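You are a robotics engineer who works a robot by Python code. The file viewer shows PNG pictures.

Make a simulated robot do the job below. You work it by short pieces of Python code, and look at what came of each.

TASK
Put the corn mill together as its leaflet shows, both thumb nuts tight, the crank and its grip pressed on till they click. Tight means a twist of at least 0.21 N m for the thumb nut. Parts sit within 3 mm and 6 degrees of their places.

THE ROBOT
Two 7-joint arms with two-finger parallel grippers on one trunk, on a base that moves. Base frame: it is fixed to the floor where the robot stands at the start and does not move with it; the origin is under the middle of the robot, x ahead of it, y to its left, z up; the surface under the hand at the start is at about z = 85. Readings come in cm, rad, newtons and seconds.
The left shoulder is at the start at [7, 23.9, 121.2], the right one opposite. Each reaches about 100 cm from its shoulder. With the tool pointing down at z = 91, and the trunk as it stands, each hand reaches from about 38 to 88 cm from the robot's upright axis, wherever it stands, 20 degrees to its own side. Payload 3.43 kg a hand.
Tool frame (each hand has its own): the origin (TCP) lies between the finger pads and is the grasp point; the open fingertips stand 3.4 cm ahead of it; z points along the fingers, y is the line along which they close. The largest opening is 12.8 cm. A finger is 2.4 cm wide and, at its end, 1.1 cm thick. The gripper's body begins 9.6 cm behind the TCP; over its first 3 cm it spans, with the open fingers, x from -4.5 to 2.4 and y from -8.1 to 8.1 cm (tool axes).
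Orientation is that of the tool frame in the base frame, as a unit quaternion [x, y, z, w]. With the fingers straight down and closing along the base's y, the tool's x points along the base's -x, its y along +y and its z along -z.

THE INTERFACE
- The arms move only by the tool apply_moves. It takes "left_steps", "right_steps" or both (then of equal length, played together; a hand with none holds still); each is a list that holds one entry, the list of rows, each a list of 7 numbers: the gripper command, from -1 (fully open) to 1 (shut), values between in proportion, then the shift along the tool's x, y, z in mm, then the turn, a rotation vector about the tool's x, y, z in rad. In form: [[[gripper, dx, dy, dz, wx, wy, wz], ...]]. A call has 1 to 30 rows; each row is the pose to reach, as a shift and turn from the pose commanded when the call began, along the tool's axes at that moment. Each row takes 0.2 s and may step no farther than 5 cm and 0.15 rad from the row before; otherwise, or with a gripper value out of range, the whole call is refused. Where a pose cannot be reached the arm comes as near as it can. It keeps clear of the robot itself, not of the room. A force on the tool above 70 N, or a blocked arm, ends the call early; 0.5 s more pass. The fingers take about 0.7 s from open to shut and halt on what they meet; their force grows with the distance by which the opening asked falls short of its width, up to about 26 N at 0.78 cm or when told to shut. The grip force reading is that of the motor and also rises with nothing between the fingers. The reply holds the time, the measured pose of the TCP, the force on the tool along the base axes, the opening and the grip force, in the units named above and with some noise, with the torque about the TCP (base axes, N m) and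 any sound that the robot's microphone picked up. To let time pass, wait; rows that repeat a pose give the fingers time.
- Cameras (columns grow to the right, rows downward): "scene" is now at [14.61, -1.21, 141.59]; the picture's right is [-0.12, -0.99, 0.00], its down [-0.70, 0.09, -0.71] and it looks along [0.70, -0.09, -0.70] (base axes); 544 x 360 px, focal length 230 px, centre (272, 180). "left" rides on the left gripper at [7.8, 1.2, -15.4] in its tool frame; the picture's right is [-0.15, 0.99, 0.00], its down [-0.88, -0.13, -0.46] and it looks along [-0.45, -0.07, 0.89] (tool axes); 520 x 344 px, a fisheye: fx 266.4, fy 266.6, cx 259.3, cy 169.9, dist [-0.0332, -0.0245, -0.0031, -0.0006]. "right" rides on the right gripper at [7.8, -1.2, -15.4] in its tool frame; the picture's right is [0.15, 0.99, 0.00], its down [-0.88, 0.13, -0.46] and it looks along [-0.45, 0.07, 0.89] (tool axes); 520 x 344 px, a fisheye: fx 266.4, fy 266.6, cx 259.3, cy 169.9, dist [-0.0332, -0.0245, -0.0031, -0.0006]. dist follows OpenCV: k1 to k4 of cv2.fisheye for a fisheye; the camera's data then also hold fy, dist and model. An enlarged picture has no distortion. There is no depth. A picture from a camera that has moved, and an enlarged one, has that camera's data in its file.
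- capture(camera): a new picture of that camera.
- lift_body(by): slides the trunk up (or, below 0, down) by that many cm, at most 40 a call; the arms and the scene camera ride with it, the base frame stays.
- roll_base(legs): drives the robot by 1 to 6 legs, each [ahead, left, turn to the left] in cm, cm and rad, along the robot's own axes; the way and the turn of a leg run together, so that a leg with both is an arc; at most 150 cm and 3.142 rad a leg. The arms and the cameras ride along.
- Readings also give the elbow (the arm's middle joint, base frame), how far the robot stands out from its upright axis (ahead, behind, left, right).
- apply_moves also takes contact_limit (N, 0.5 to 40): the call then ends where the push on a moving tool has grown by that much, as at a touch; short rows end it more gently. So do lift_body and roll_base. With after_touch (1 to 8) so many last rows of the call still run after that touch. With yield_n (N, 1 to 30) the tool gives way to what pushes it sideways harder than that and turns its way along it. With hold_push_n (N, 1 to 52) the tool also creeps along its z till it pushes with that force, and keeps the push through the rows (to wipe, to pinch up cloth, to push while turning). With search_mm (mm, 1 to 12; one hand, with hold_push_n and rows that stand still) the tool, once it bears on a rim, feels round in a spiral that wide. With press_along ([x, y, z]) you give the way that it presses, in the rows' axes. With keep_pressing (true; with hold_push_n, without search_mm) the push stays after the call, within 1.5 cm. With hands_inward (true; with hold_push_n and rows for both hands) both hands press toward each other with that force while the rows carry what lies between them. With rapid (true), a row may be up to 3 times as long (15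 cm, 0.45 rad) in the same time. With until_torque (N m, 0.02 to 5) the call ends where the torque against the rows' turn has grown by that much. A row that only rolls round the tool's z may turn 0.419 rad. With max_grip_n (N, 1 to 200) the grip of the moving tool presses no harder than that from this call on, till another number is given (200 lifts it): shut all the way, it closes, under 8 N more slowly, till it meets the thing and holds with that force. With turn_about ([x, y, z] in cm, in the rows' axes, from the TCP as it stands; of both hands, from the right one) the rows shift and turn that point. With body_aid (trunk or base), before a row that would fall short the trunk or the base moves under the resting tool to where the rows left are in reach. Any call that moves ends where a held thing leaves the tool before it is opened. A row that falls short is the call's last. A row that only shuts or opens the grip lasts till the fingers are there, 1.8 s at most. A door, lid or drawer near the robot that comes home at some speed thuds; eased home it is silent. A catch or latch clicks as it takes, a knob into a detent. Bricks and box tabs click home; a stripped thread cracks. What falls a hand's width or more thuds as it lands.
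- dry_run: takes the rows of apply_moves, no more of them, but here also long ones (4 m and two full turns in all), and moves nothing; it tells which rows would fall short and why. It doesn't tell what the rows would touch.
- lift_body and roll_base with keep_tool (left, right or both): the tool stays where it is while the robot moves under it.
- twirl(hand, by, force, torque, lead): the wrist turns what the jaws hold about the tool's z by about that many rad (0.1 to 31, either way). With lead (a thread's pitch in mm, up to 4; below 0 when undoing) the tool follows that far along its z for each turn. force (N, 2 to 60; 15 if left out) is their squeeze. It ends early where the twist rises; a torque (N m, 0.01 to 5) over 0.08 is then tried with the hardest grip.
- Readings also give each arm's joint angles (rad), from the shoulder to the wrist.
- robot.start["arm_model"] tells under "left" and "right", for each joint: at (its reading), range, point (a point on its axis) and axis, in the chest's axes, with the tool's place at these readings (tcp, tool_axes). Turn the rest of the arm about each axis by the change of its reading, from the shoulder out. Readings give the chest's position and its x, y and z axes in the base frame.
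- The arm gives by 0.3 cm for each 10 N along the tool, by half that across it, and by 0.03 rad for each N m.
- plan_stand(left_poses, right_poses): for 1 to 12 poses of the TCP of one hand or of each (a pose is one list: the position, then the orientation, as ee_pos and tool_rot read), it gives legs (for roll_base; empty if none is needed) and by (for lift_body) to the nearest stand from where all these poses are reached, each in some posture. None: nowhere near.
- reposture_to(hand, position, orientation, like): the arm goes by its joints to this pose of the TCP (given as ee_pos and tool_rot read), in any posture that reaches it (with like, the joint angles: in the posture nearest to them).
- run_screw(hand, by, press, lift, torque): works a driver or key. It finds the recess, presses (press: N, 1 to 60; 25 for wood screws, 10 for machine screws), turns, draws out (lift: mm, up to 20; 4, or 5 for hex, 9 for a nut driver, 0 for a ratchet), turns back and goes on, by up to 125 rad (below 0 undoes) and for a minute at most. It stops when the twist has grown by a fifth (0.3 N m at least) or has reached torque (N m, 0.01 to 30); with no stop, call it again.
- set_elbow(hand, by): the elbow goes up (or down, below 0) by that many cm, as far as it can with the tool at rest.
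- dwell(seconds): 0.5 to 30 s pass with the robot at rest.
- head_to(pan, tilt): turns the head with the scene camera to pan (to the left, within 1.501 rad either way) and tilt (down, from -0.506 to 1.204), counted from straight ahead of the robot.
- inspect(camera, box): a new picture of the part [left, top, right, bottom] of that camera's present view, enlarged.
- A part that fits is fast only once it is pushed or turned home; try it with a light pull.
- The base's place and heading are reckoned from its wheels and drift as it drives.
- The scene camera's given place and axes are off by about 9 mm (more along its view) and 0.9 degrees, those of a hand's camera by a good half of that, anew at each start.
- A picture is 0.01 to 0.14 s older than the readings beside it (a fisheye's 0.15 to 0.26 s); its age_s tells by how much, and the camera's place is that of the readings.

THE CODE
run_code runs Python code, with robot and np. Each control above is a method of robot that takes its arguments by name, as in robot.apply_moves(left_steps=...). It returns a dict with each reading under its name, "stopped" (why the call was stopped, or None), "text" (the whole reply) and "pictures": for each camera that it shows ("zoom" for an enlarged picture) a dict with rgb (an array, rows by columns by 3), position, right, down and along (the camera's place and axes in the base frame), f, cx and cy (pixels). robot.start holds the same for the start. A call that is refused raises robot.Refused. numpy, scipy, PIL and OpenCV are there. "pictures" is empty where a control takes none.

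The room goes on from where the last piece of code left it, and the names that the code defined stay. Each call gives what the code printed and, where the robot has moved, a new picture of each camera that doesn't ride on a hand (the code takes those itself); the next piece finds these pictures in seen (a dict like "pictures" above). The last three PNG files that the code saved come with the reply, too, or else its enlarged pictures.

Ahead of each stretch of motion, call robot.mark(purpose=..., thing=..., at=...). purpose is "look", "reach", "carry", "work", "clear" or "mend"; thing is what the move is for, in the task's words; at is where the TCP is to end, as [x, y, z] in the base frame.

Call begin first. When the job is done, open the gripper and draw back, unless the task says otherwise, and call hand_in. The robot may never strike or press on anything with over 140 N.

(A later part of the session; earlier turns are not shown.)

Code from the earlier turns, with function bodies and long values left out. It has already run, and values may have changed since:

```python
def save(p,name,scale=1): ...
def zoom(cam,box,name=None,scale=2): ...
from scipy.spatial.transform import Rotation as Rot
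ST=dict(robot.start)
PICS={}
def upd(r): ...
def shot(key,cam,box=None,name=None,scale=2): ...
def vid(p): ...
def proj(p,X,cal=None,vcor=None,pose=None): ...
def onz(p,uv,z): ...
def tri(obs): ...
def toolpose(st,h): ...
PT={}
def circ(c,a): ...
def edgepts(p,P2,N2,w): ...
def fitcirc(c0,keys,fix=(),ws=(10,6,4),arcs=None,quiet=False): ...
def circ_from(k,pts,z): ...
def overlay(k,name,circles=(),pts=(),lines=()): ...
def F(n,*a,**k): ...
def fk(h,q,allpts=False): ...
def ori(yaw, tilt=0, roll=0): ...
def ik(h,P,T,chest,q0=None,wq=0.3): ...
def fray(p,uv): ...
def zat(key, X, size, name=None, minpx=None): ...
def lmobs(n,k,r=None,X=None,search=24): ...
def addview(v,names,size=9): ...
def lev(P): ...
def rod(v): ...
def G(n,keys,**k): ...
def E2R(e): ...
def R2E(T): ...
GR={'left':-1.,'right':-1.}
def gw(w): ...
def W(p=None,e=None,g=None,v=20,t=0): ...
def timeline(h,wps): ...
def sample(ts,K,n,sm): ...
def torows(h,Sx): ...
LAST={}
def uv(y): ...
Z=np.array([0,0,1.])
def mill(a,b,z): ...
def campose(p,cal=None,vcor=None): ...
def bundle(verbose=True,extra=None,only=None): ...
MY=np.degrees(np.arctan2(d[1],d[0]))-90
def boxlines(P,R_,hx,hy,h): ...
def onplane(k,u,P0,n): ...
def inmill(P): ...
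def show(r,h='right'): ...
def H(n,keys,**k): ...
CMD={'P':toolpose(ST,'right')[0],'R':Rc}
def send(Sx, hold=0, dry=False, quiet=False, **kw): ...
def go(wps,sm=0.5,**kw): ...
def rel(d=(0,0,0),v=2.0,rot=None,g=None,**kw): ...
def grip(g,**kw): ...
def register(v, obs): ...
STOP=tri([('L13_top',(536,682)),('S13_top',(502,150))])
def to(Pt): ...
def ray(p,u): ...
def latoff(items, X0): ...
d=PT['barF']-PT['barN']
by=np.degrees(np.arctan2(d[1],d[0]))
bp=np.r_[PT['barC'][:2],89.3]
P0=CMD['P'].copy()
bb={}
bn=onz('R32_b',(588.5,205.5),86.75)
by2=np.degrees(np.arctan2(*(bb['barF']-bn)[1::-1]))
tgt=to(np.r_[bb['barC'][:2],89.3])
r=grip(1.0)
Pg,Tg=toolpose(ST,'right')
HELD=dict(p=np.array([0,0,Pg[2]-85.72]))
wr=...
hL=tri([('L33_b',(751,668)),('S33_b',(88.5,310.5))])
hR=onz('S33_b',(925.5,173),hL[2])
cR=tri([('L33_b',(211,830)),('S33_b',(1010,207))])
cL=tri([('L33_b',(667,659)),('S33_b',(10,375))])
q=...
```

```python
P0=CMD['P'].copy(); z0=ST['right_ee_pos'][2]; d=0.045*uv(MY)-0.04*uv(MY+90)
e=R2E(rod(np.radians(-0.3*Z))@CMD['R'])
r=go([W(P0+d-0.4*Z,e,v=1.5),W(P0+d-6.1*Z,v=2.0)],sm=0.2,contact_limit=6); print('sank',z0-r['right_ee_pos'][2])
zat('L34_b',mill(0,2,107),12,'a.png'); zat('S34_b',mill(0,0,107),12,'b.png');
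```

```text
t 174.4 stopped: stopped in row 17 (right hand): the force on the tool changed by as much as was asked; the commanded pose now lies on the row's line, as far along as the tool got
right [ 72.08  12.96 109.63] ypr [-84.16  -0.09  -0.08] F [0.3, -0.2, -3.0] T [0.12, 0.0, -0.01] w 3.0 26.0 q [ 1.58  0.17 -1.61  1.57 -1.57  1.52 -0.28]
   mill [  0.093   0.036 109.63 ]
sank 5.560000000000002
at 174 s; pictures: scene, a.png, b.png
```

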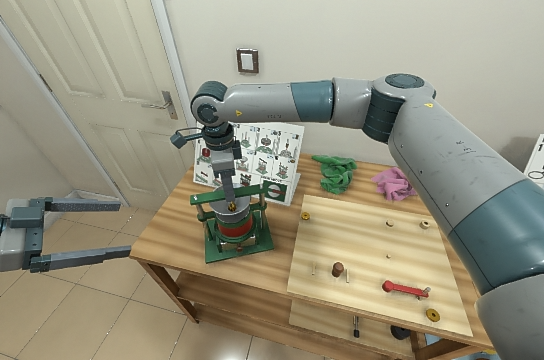

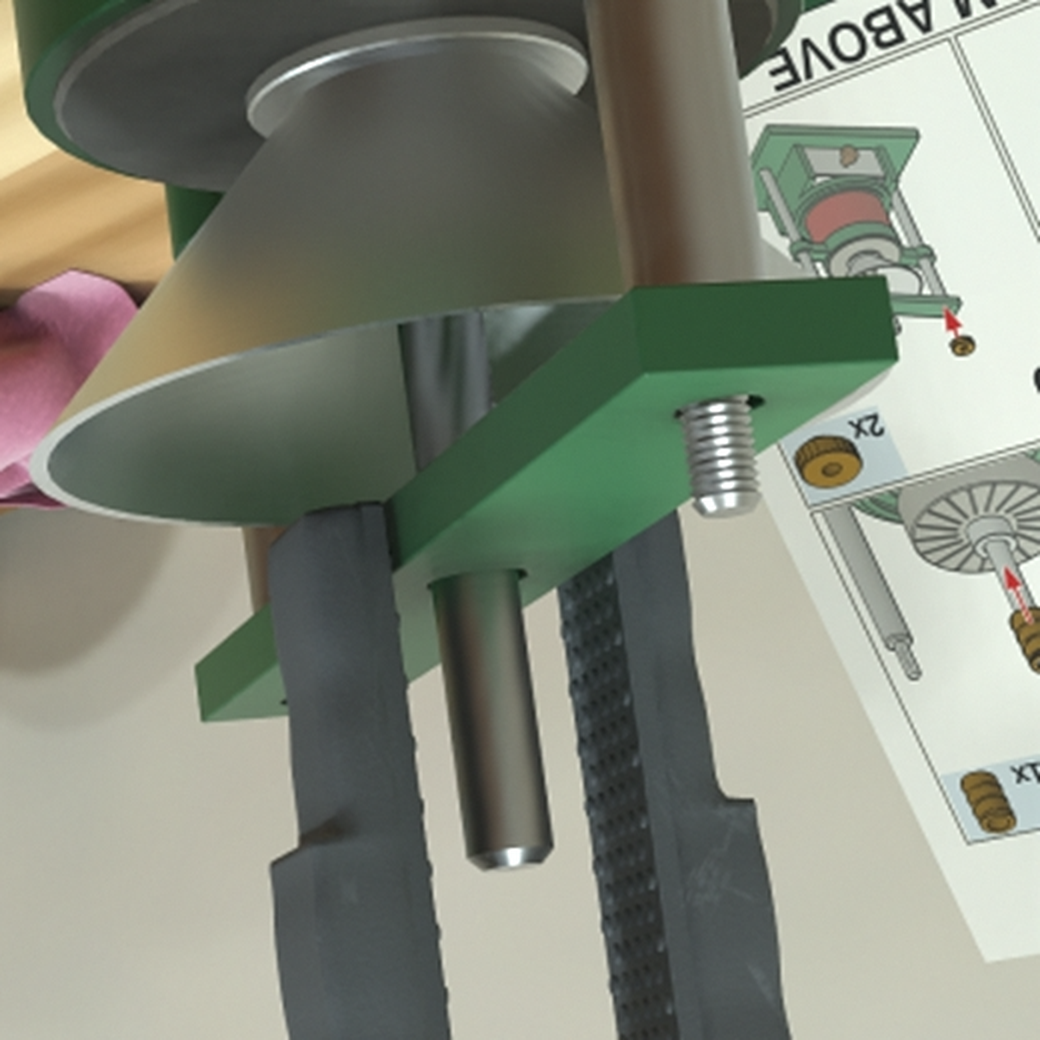

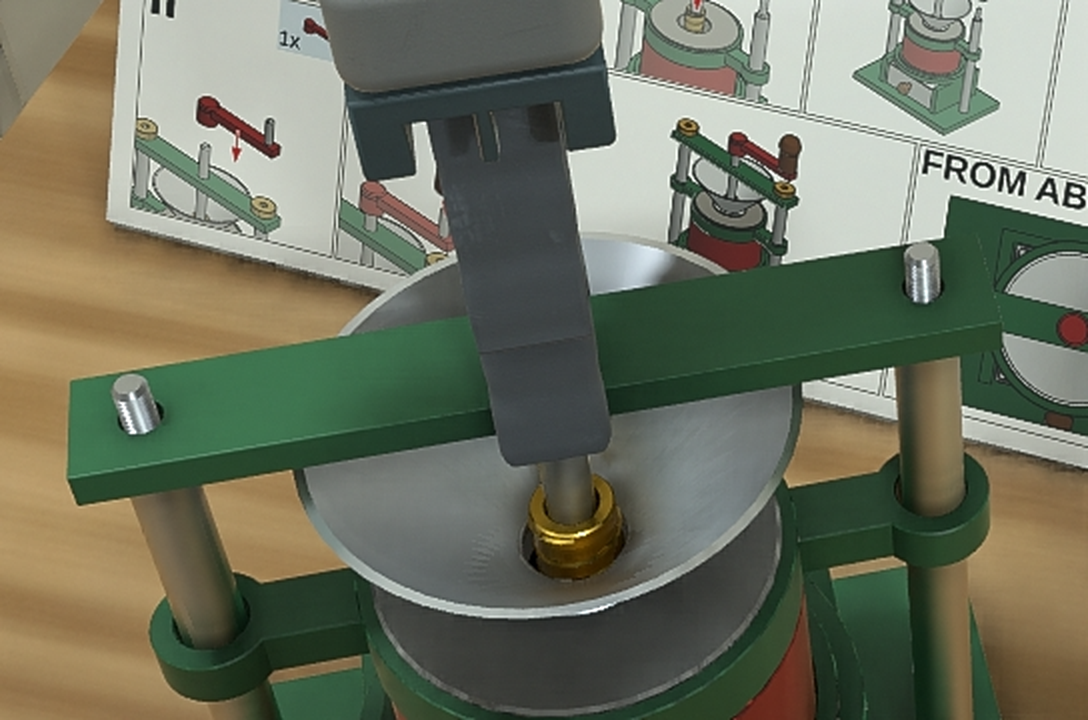

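```python
npos=np.r_[PT['nutL'][:2],89.5]; print(PT['nutL'])
robot.mark(purpose='clear',thing='bridge bar',at=list(map(float,CMD['P']+7*Z)))
grip(gw(5))
robot.mark(purpose='reach',thing='thumb nut',at=list(map(float,npos)))
P0=CMD['P'].copy()
wr=[W(P0+8*Z,v=12),W([75,-9,116.5],(-40,0)),W(npos+8*Z,(MY,0)),W(npos+2.3*Z,v=10)]
go(wr)
zat('R35_n',PT['nutL'],8,'a.png'); zat('L35_m',mill(0,2,107),12,'b.png')
c=fitcirc([*PT['nutL'][:2],87.12,1.52],['R35_n'],fix=(2,),ws=(16,8,4,3)); u,q=lmobs(None,'R35_n',r=0.42,X=c[:3],search=24); nc=onz('R35_n',u,87.12); print(q,nc)
overlay('R35_n','a.png',[c,[*nc,0.42]])
```

```text
[ 76.134 -11.654  87.137]
t 174.9 stopped: None
right [ 72.03  12.82 109.6 ] ypr [-84.16  -0.09  -0.08] F [-0.5, -0.6, -0.3] T [0.03, 0.0, -0.02] w 4.99 0.0 q [ 1.58  0.18 -1.62  1.57 -1.57  1.52 -0.27]
{'right_mean force': [-0.26, 0.29, -0.76]}
   mill [  0.029  -0.098 109.6  ]
   err [-0.084  0.004 -0.1  ]
t 179.4 stopped: None
right [ 76.05 -11.65  91.7 ] ypr [ 6.31 -0.13 -0.22] F [-0.3, 0.4, 0.4] T [0.0, -0.03, 0.0] w 4.99 0.1 q [ 1.31  0.6  -1.68  1.56 -1.8   1.32 -2.24]
   mill [  1.437 -24.856  91.7  ]
circle [ 76.037 -11.613  87.12    1.492] med res 0.24 inl 65 / 70
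0.7666666666666667 [ 76.017 -11.617  87.12 ]
at 179 s; pictures: scene, b.png, a.png
```

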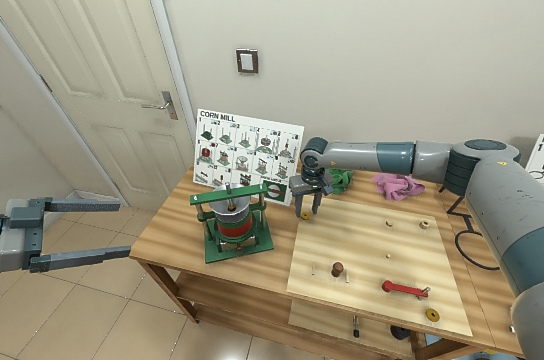

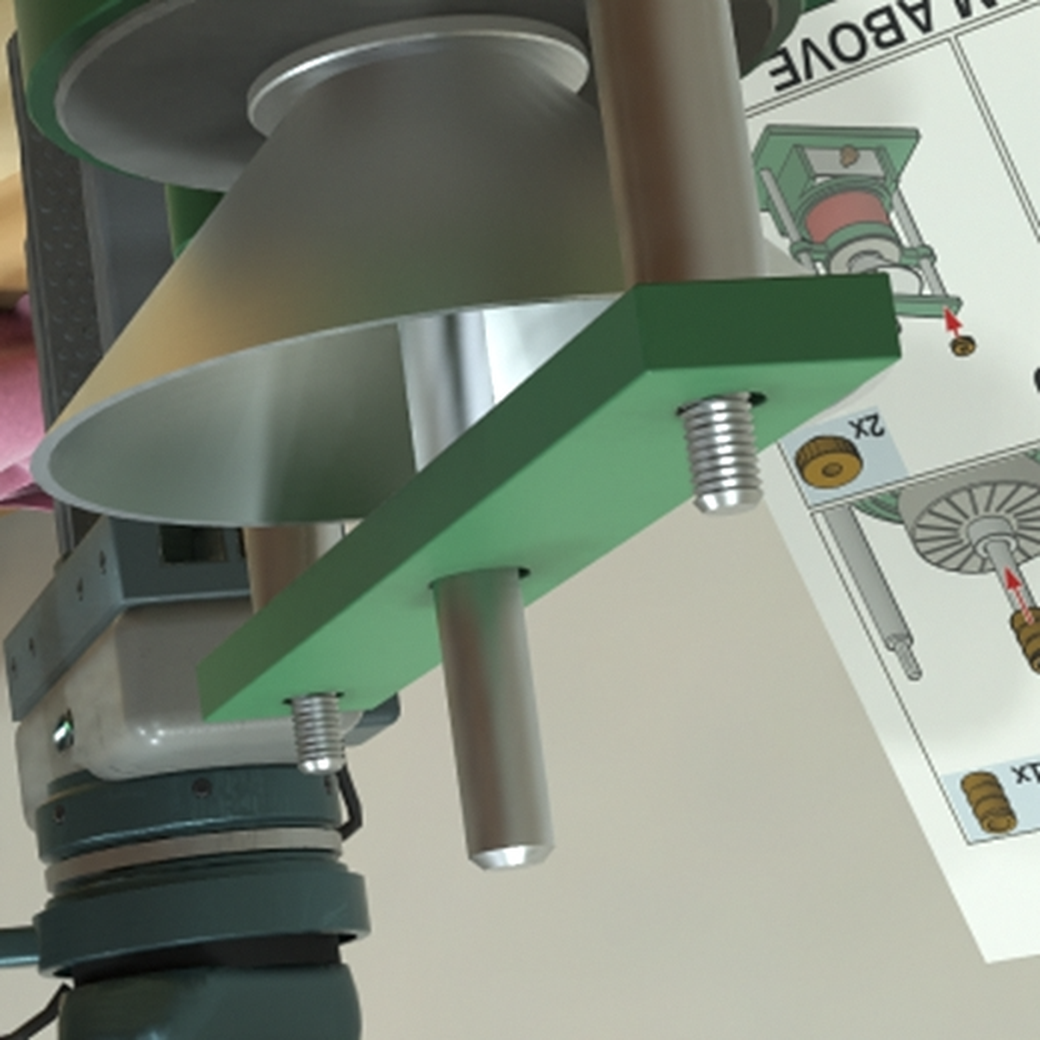

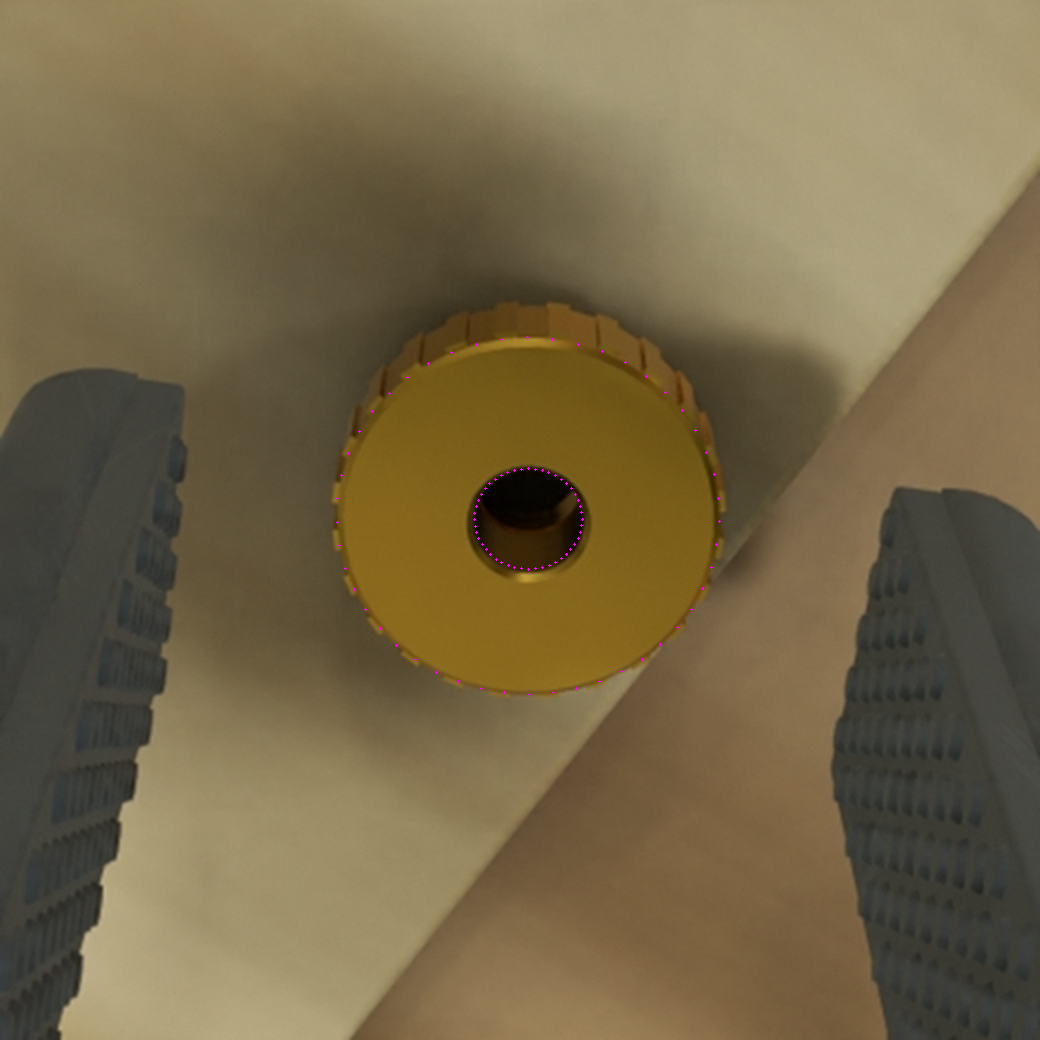

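```python
go([W(to([76.08,-11.61,89.5]),v=5)],sm=0.3)
r=grip(1.0); Pg,Tg=toolpose(ST,'right')
hn=Pg[2]-85.72
if 2.7<r['right_gripper_width']<3.3:
    Pt=PT['postL']+(0.5+hn)*Z
    robot.mark(purpose='carry',thing='thumb nut',at=list(map(float,Pt-0.7*Z)))
    wr=[W(CMD['P']+5*Z,v=12),W(mill(-2,-19,113.5)),W(mill(-5,-3,115.5)),W(Pt+2*Z-0.7*uv(MY),v=16),W(Pt,v=5)]
    go(wr)
    zat('R36_n',PT['postL']+2*Z,7,'a.png',minpx=35); zat('L36_n',PT['postL']+1*Z,8,'b.png',minpx=35); zat('S36_n',PT['postL'],8,'c.png')
```

```text
err [-0.09  -0.088  0.04 ]
t 180.5 stopped: None
right [ 76.04 -11.7   89.6 ] ypr [ 6.31 -0.12 -0.11] F [0.0, -0.2, 0.1] T [-0.01, 0.01, 0.0] w 4.99 0.1 q [ 1.28  0.59 -1.69  1.53 -1.82  1.29 -2.26]
   mill [  1.421 -24.905  89.6  ]
t 181.4 stopped: None
right [ 76.01 -11.69  89.59] ypr [ 6.31 -0.25 -0.33] F [-0.3, 0.5, 1.2] T [0.02, -0.03, 0.01] w 2.91 25.7 q [ 1.28  0.59 -1.69  1.53 -1.81  1.29 -2.26]
{'right_mean force': [0.23, -0.01, 0.01]}
   mill [  1.393 -24.891  89.59 ]
   err [0.095 0.022 0.092]
t 185.8 stopped: None
right [ 71.12  21.91 112.84] ypr [ 6.19 -0.11  0.01] F [-0.6, -0.4, -0.7] T [-0.02, -0.02, -0.01] w 2.91 25.9 q [ 1.6  -0.03 -1.57  1.4  -1.54  1.58 -1.82]
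   mill [  0.086   9.037 112.84 ]
at 186 s; pictures: scene, a.png, b.png, c.png
```

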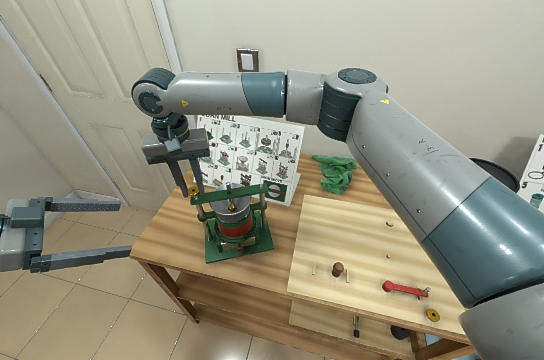

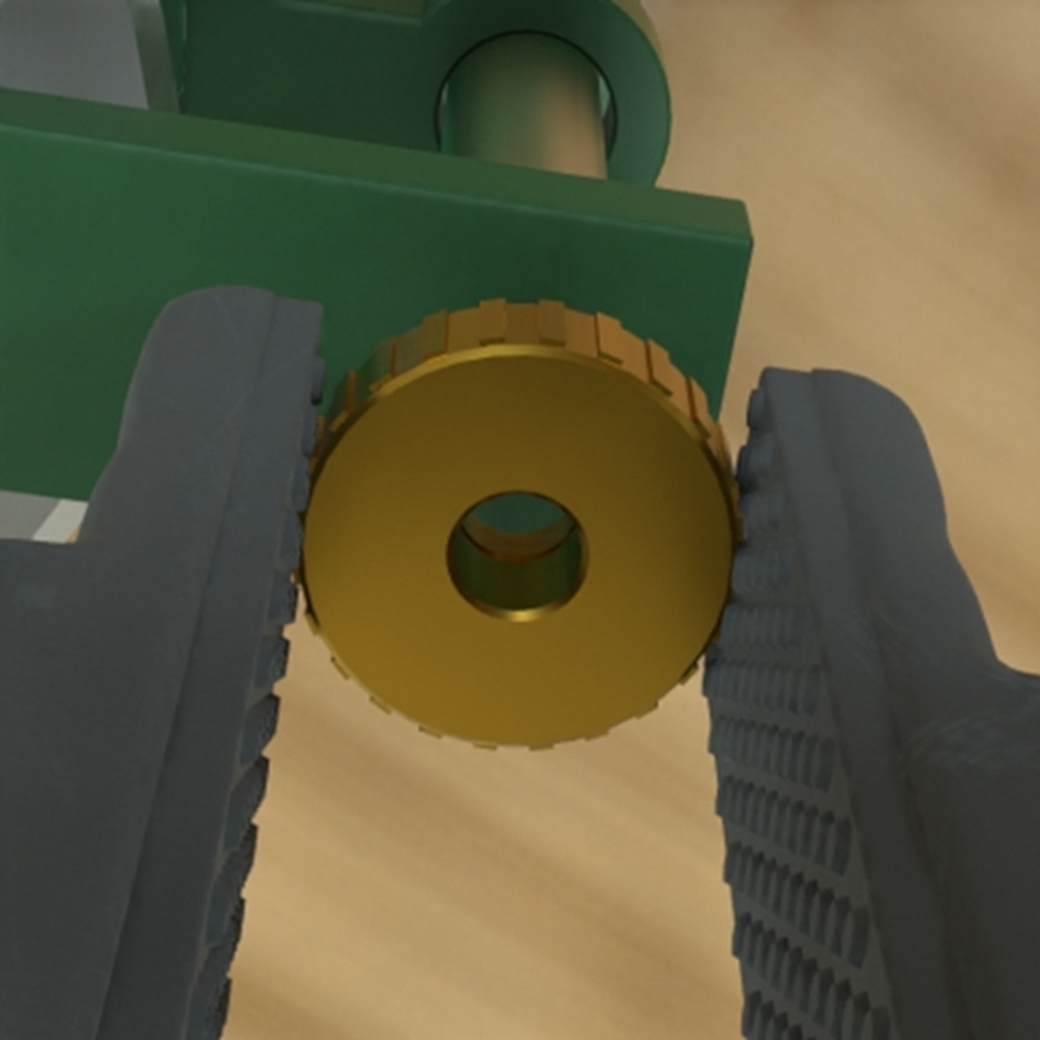

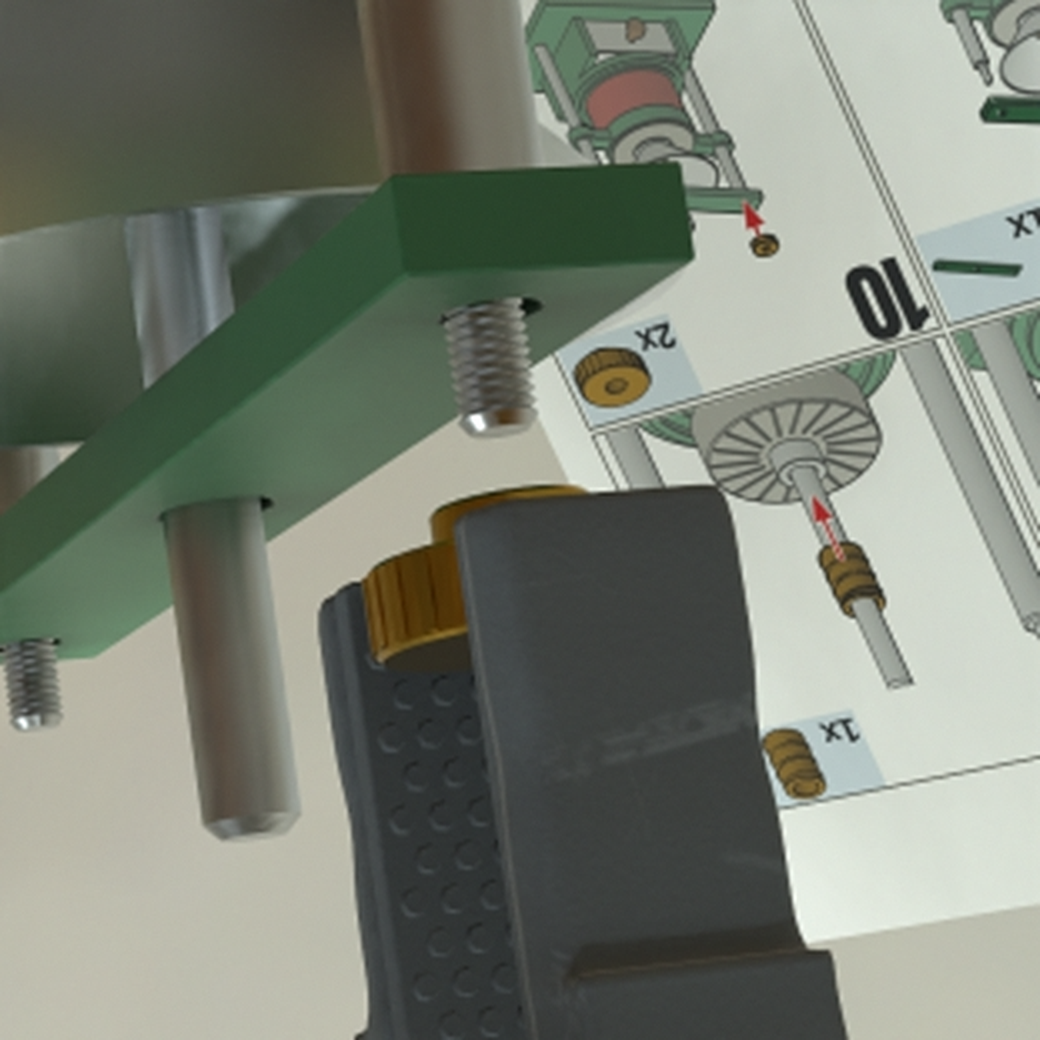

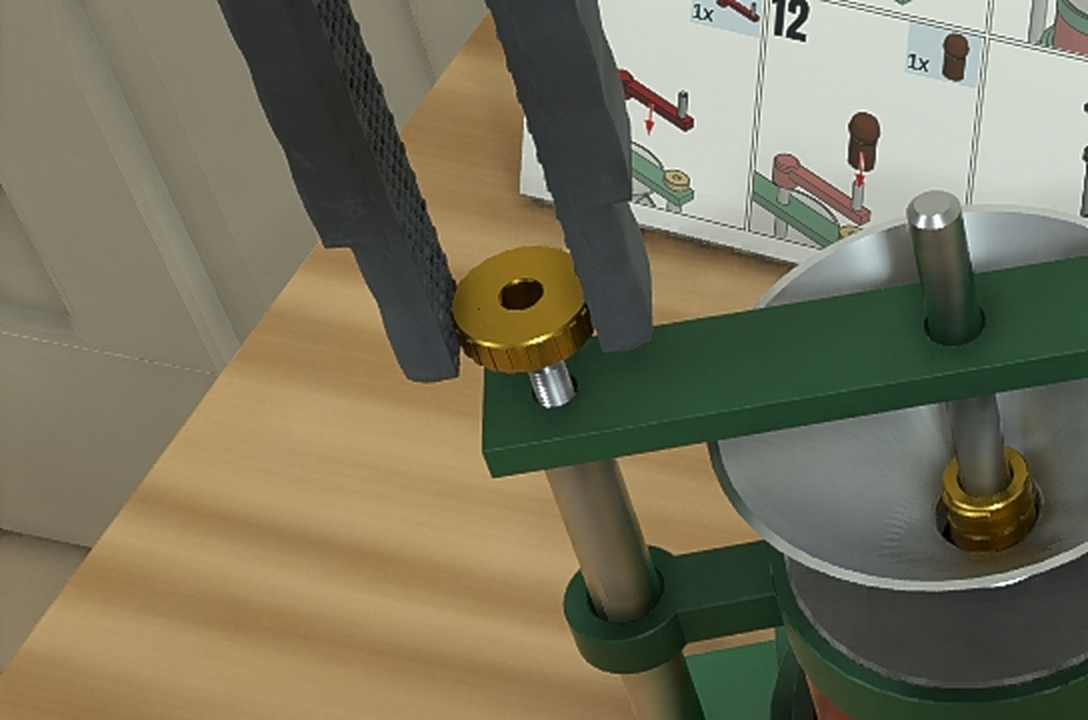

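```python
def latoff(items,X0):
    A=[];b=[]
    for it in items:
        k,u0,u1=it[:3]; add=it[3] if len(it)>3 else 0
        n=np.r_[(X0-campose(PICS[k])[0])[:2],0]; n/=np.linalg.norm(n); lat=np.cross(Z,n)
        d=onplane(k,u1,X0,n)-onplane(k,u0,X0,n); A.append(lat[:2]); b.append(d@lat+add); print('  ',k,'lat %.3f dz %.2f'%(d@lat+add,d[2]))
    return np.r_[np.linalg.lstsq(np.array(A),np.array(b),rcond=None)[0],0]
d=-latoff([('L36_n',(499,426),(367,620),1.53),('S36_n',(556,393),(521,294))],PT['postL']); print(d)
P,T=toolpose(ST,'right'); print('nut in tool',T.T@(onz('R36_n',(518,556),P[2]-hn+1.36)-P))
assert np.linalg.norm(d)<0.3
P0=CMD['P'].copy(); z0=ST['right_ee_pos'][2]
r=go([W(P0+d-0.3*Z,v=1.0),W(P0+d-1.7*Z,v=0.8)],sm=0.2,contact_limit=4); print('sank',z0-r['right_ee_pos'][2])
zat('L37_n',PT['postL']+1*Z,8,'a.png',minpx=35); zat('R37_n',PT['postL']+1*Z,7,'b.png',minpx=35);
```

```text
L36_n lat -0.012 dz 1.72
   S36_n lat -0.004 dz 3.30
[ 0.009  0.007 -0.   ]
nut in tool [-0.138  0.001  2.51 ]
t 188.6 stopped: stopped in row 11 (right hand): the force on the tool changed by as much as was asked; the commanded pose now lies on the row's line, as far along as the tool got
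right [ 71.    21.84 111.48] ypr [ 6.19 -0.11  0.01] F [-1.1, -0.8, 1.0] T [-0.04, 0.02, -0.02] w 2.91 25.7 q [ 1.58 -0.03 -1.58  1.4  -1.56  1.56 -1.82]
   mill [ -0.041   8.98  111.48 ]
sank 1.3599999999999994
at 189 s; pictures: scene, a.png, b.png
```

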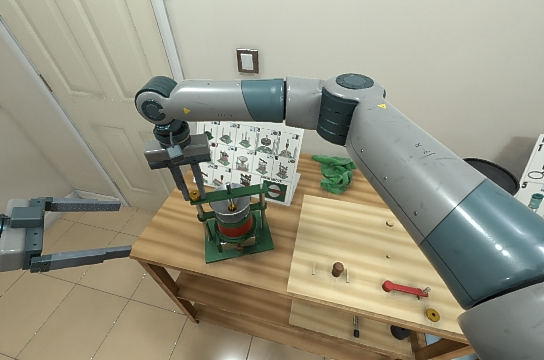

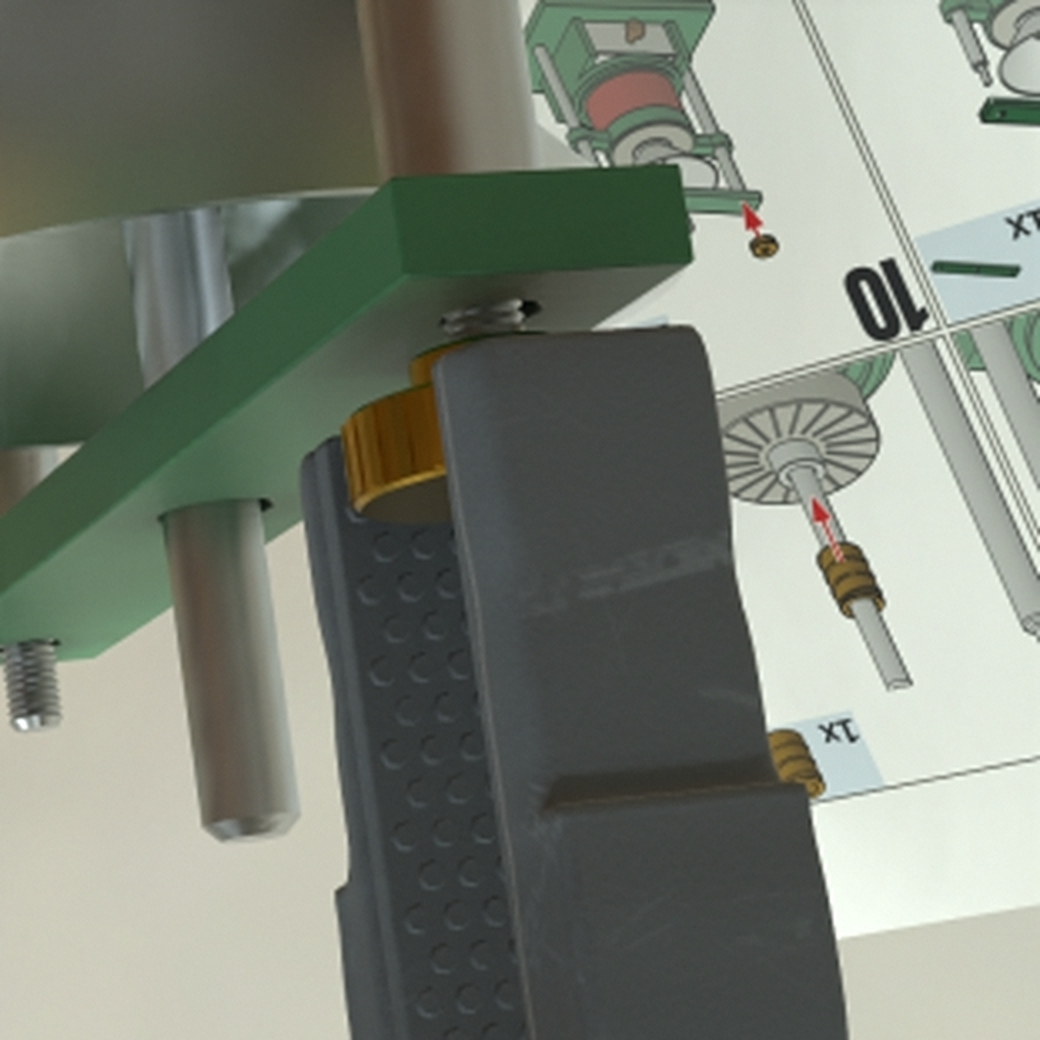

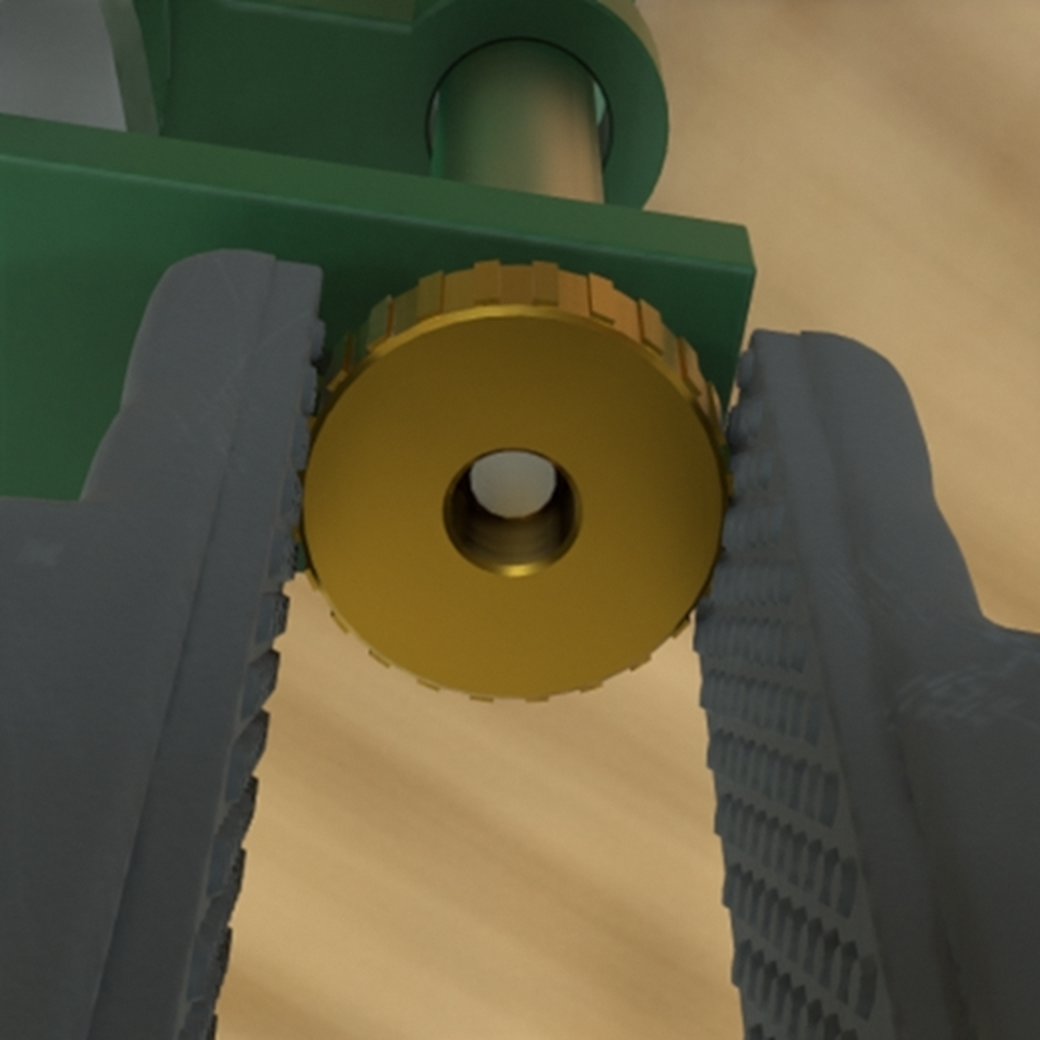

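```python
P,T=toolpose(ST,'right')
for rr in (1.49,1.5,1.51):
    c=fitcirc([*onz('R37_n',(513,511),P[2]-2.5),rr],['R37_n'],fix=(3,),ws=(8,4,3)); print(rr,T.T@(c[:3]-P))
register('L37',[('L37_n',PT['postR'],(37,725)),('L37_n',STOP,(253,833))])
X0=PT['postL']
k='L37_n'; n=np.r_[(X0-campose(PICS[k])[0])[:2],0]; n/=np.linalg.norm(n); lat=np.cross(Z,n)
for nm,u,tp in [('far finger left edge',(303,475),(1.17,-2.3,3.2)),('near finger right edge',(708,350),(-1.17,2.3,3.2))]:
    X=P+T@np.array(tp); print(nm,(onplane(k,u,X,n)-X)@lat)
print('tcp - stud',P+T@[0,0,3]-X0,(P+T@[0,0,3]-X0)@lat,lat)
```

```text
circle [ 71.256  21.885 108.676   1.49 ] med res 0.32 inl 60 / 66
1.49 [-0.265  0.017  2.804]
circle [ 71.053  21.836 109.062   1.5  ] med res 0.48 inl 56 / 67
1.5 [-0.057 -0.01   2.417]
circle [ 71.104  21.849 108.948   1.51 ] med res 0.52 inl 55 / 67
1.51 [-0.109 -0.003  2.532]
L37 reg [-0.063 -0.03   0.029] [ 0.006 -0.007 -0.058] res [ 0.1 -0.2 -0.2  0.3]
far finger left edge -0.042274141245141
near finger right edge 0.07238491988974279
tcp - stud [-0.031 -0.049  0.102] -0.05050079068506837 [ 0.872  0.49  -0.   ]
at 189 s; pictures: none, as the robot has not moved
```

```python
robot.mark(purpose='work',thing='thumb nut',at=list(map(float,P-0.45*Z)))
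r=upd(robot.twirl(hand='right',by=31,force=15,torque=0.3,lead=1.25)); print(r['text'])
zat('L38_n',PT['postL']+1*Z,8,'a.png',minpx=35); zat('R38_n',PT['postL']+1*Z,7,'b.png',minpx=35); zat('S38_n',PT['postL'],8,'c.png');
```

```text
time_s: 234.3
left_ee_pos: [59.82, 38.07, 113.11]
left_tool_rot: [0.469, 0.753, -0.244, 0.392]
left_contact_force: [0.5, 0.5, -0.4]
left_mean force: [0.04, 0.15, 0.14]
left_torque: [-0.02, -0.02, 0.02]
left_gripper_width: 12.8
left_gripper_force: 0.0
left_joint angles: [1.042, 1.539, -1.285, 2.257, 2.021, -0.559, -0.777]
left_elbow: [24.15, 74.72, 133.33]
right_ee_pos: [71.18, 21.89, 110.86]
right_tool_rot: [0.947, -0.323, -0.002, -0.004]
right_contact_force: [0.5, -1.1, 0.0]
right_mean force: [-0.34, -0.65, 0.45]
right_torque: [0.02, 0.0, 0.01]
right_gripper_width: 4.56
right_gripper_force: 0.0
right_joint angles: [1.588, -0.028, -1.599, 1.396, -1.55, 1.536, 2.079]
right_elbow: [62.6, -11.32, 135.38]
trunk travel left (down, up): [-82.8, 11.2]
robot x, y, heading: [12.8, 8.27, 0.0]
stands out: [67.5, 29.9, 74.4, 29.9]
chest position: [13.2, 8.34, 134.88]
chest axes: [[1.0, 0.0013, -0.0036], [-0.0013, 1.0, -0.0024], [0.0036, 0.0024, 1.0]]
head pan, tilt: [-0.126, 0.777]
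fingers rolled: 19.548
strokes: 8
stopped: the twist at the wrist rose to the torque asked for
at 234 s; pictures: scene, a.png, b.png, c.png
```

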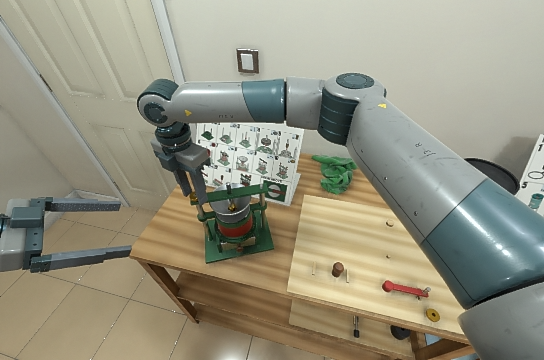

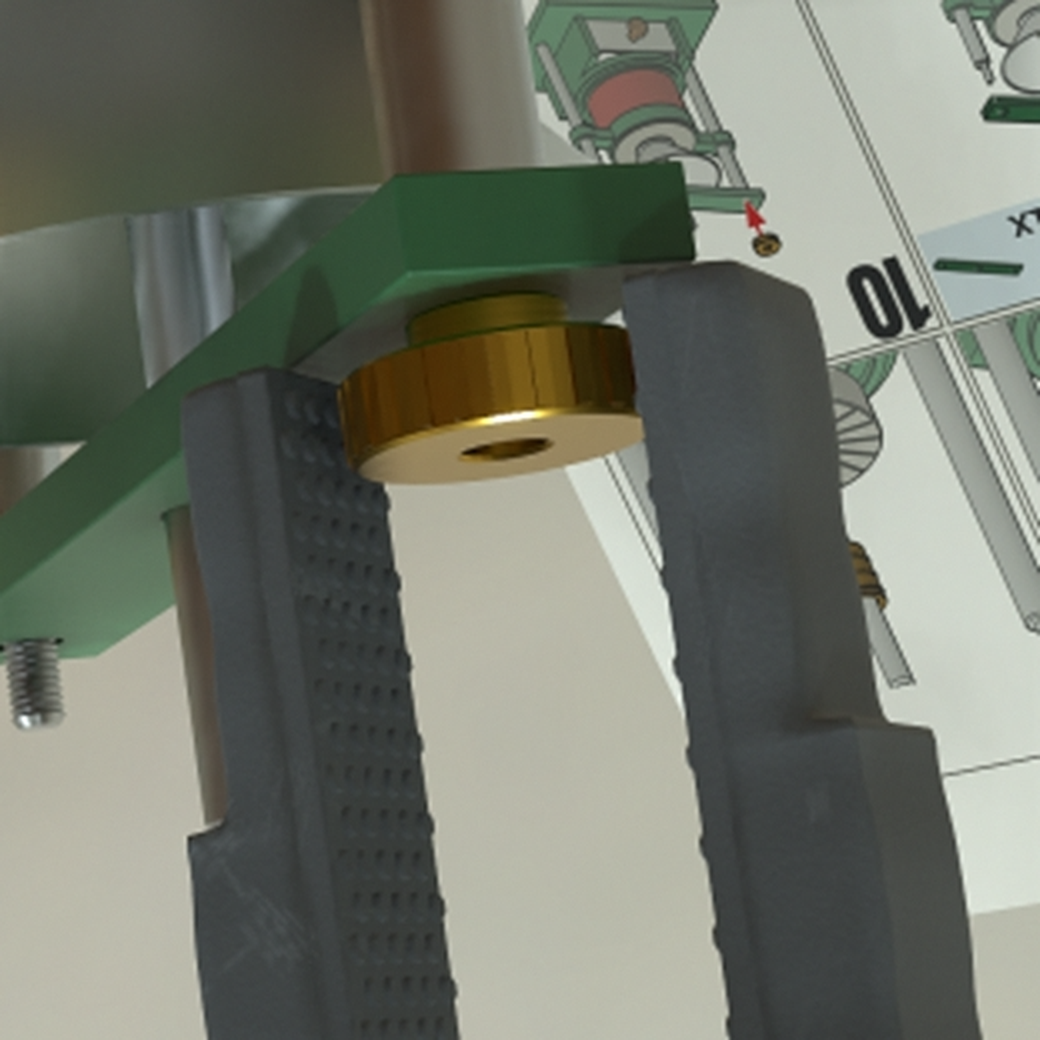

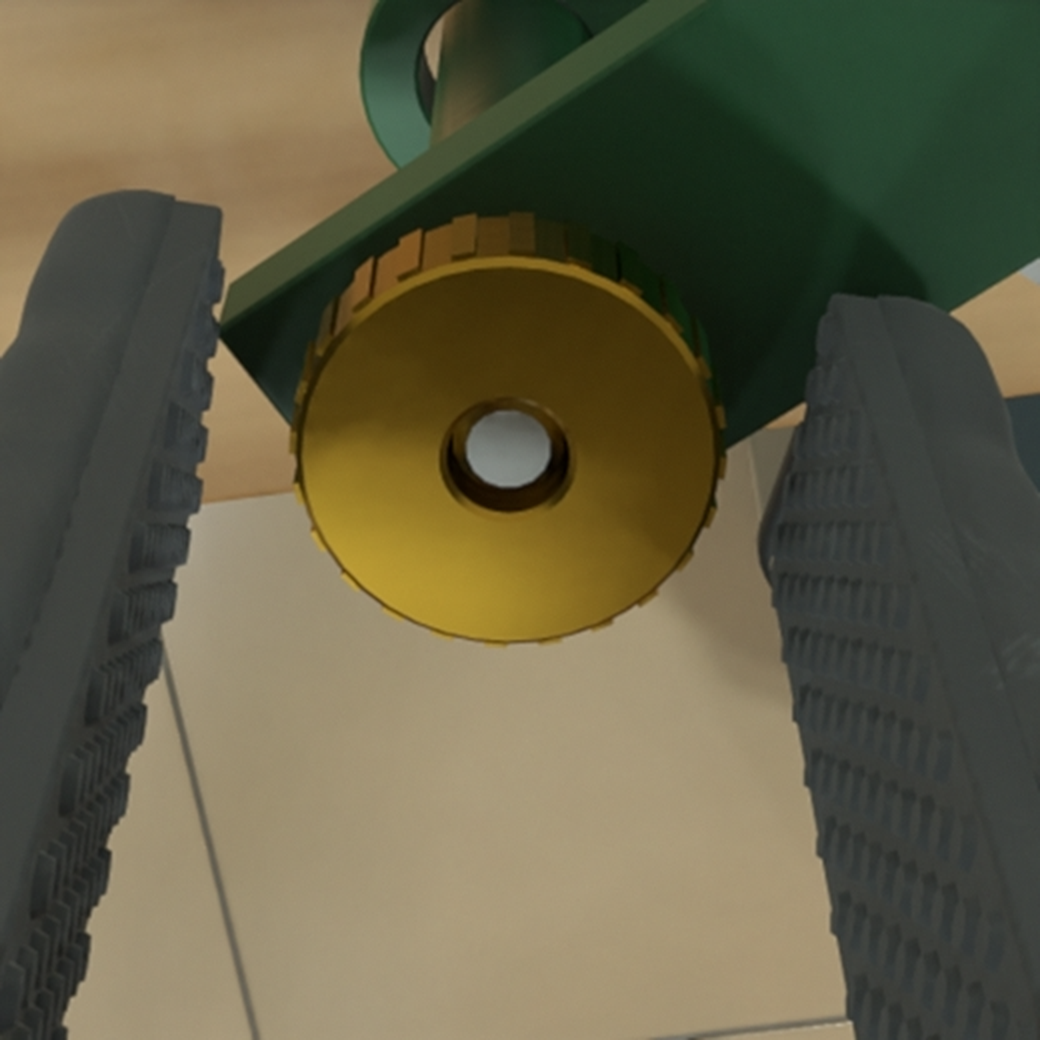

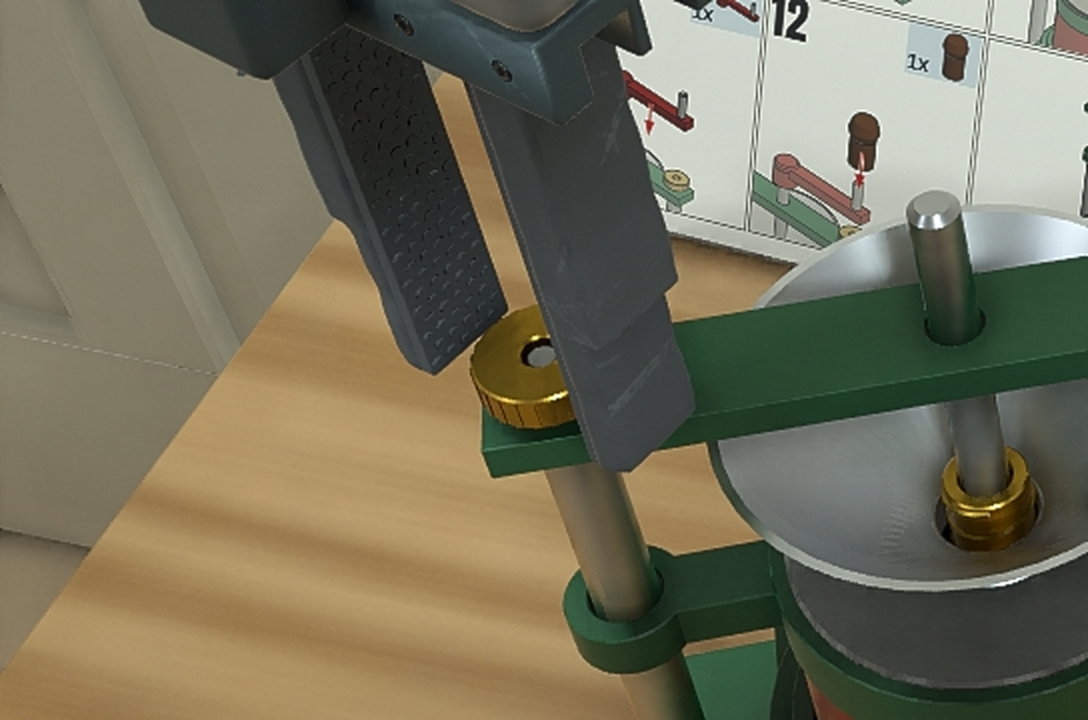

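```python
register('L38',[('L38_n',PT['postR'],(39,724))]); print('nut top z',onplane('L38_n',(506,448),PT['postL'],n))
def resync():
    P,T=toolpose(ST,'right'); CMD['P']=P; CMD['R']=T; GR['right']=gw(ST['right_gripper_width'])
resync(); y0=R2E(CMD['R'])[0]; print(R2E(CMD['R']))
npos=np.r_[PT['nutR'][:2],89.5]; P0=CMD['P'].copy()
robot.mark(purpose='reach',thing='second thumb nut',at=list(map(float,npos)))
wr=[W(P0+4.5*Z,v=9),W(mill(-8,2,116),(y0+15,0),gw(4.6)),W(npos+8*Z,(220,0)),W(npos+2.6*Z,v=10)]
go(wr,dry=True); go(wr)
zat('R39_n',PT['nutR'],9,'a.png')
u,q=lmobs(None,'R39_n',r=1.5,X=np.r_[PT['nutR'][:2],87.05],search=40); nc=onz('R39_n',u,87.05); print(q,nc,PT['nutR'])
c=fitcirc([*nc,1.5],['R39_n'],fix=(2,),ws=(6,4,3))
overlay('R39_n','a.png',[c])
```

```text
L38 reg [-0.057 -0.024  0.009] [-0.014  0.005 -0.076] res [-0.1  0. ]
nut top z [ 71.035  21.894 108.613]
[142.334   0.365  -0.36 ]
26 rows: right hand would fall short: row 16, 17, 18, 19, 20, 21, 22 (row 16: joint 4 at its end (1 is at the shoulder); short by 1.9 cm and 0.035 rad; another posture of the arm reaches the last pose; with body_aid the robot looks for a place from which the rows are in reach)
   err [10.049 21.619 12.96 ]
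t 238.1 stopped: None
right [ 50.63 -16.18 105.06] ypr [-165.99   -0.27   -0.31] F [0.2, 0.2, -0.9] T [-0.01, 0.02, 0.01] w 4.56 0.0 q [ 1.48  0.99 -1.7   2.52 -1.77  1.49  1.3 ]
{'right hand out of reach, approached as far as the arm can': 'row 16 (row 16: joint 4 at its end (1 is at the shoulder); short by 2.0 cm and 0.035 rad)'}
   mill [-24.32 -26.67 105.06]
0.8166666666666667 [ 40.76  -37.587  87.05 ] [ 40.581 -37.799  87.152]
circle [ 40.762 -37.589  87.05    1.518] med res 0.48 inl 62 / 69
at 238 s; pictures: scene, a.png
```

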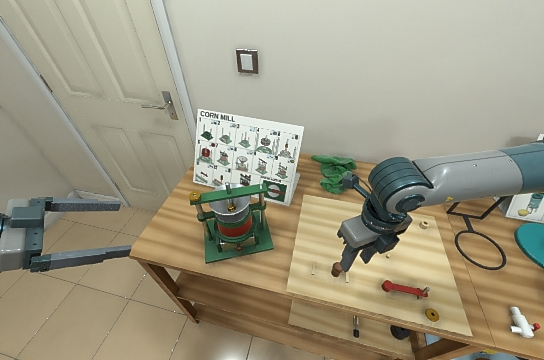

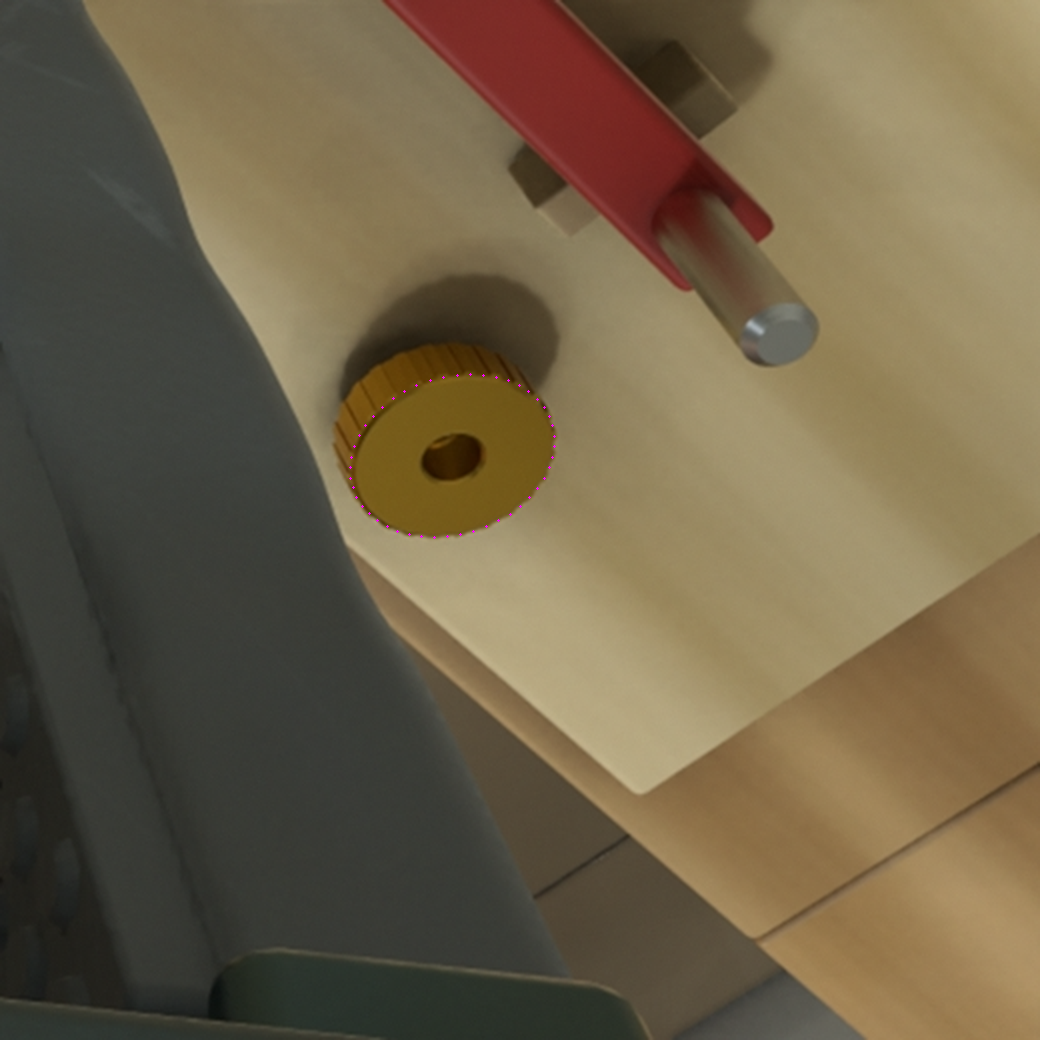

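```python
print('row16',LAST['right'][15]); row16=LAST['right'][15].copy()
print(robot.dry_run(right_steps=[[[GR['right'],0,0,0,0,0,0]]])['text'])
_send=send
def send(Sx,hold=0,dry=False,quiet=False,**kw):
    P,T=CMD['P'],CMD['R']
    rows=[[float(np.clip(g,-1,1)),*map(float,T.T@(p-P)*10),*map(float,Rot.from_matrix(T.T@R_).as_rotvec())] for p,R_,g in Sx]
    if not dry and len(rows)<=30:
        t=robot.dry_run(right_steps=[rows])['text']; assert 'every row is in reach' in t,t
    return _send(Sx,hold=hold,dry=dry,quiet=quiet,**kw)
resync(); npos=np.array([40.72,-37.65,89.5])
wr=[W([49.5,-27,99],(-152,0)),W(npos+[0.5,0,7.5],(-140,0),v=16),W(npos+3.2*Z,v=10)]
go(wr,dry=True)
```

```text
row16 [ 49.593 -17.693 104.673 195.702   0.      0.      0.281]
every row is in reach
13 rows: every row is in reach
at 238 s; pictures: scene
```

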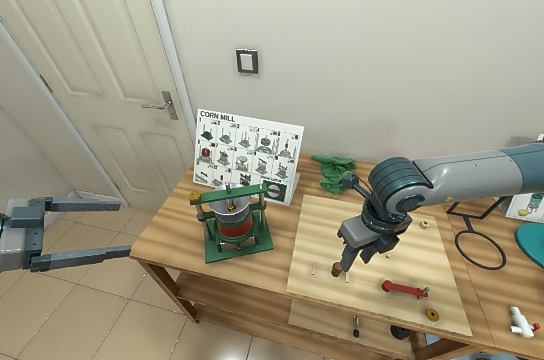

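```python
go(wr)
zat('R40_n',PT['nutR'],9,'a.png')
u,q=lmobs(None,'R40_n',r=1.5,X=np.r_[npos[:2],87.05],search=40); nc=onz('R40_n',u,87.05); print(q,nc)
c=fitcirc([*nc,1.5],['R40_n'],fix=(2,),ws=(6,4,3))
overlay('R40_n','a.png',[c])
```

```text
err [-0.11  0.1   0.03]
t 241.9 stopped: None
right [ 40.61 -37.55  92.73] ypr [-139.87    0.44    0.21] F [0.0, -0.2, -0.2] T [-0.03, -0.03, -0.05] w 4.56 0.1 q [ 1.17  1.62 -1.88  2.39 -2.13  1.1   0.21]
   mill [-36.545 -46.86   92.73 ]
0.7166666666666667 [ 40.671 -37.393  87.05 ]
circle [ 40.679 -37.412  87.05    1.517] med res 0.57 inl 58 / 70
at 242 s; pictures: scene, a.png
```

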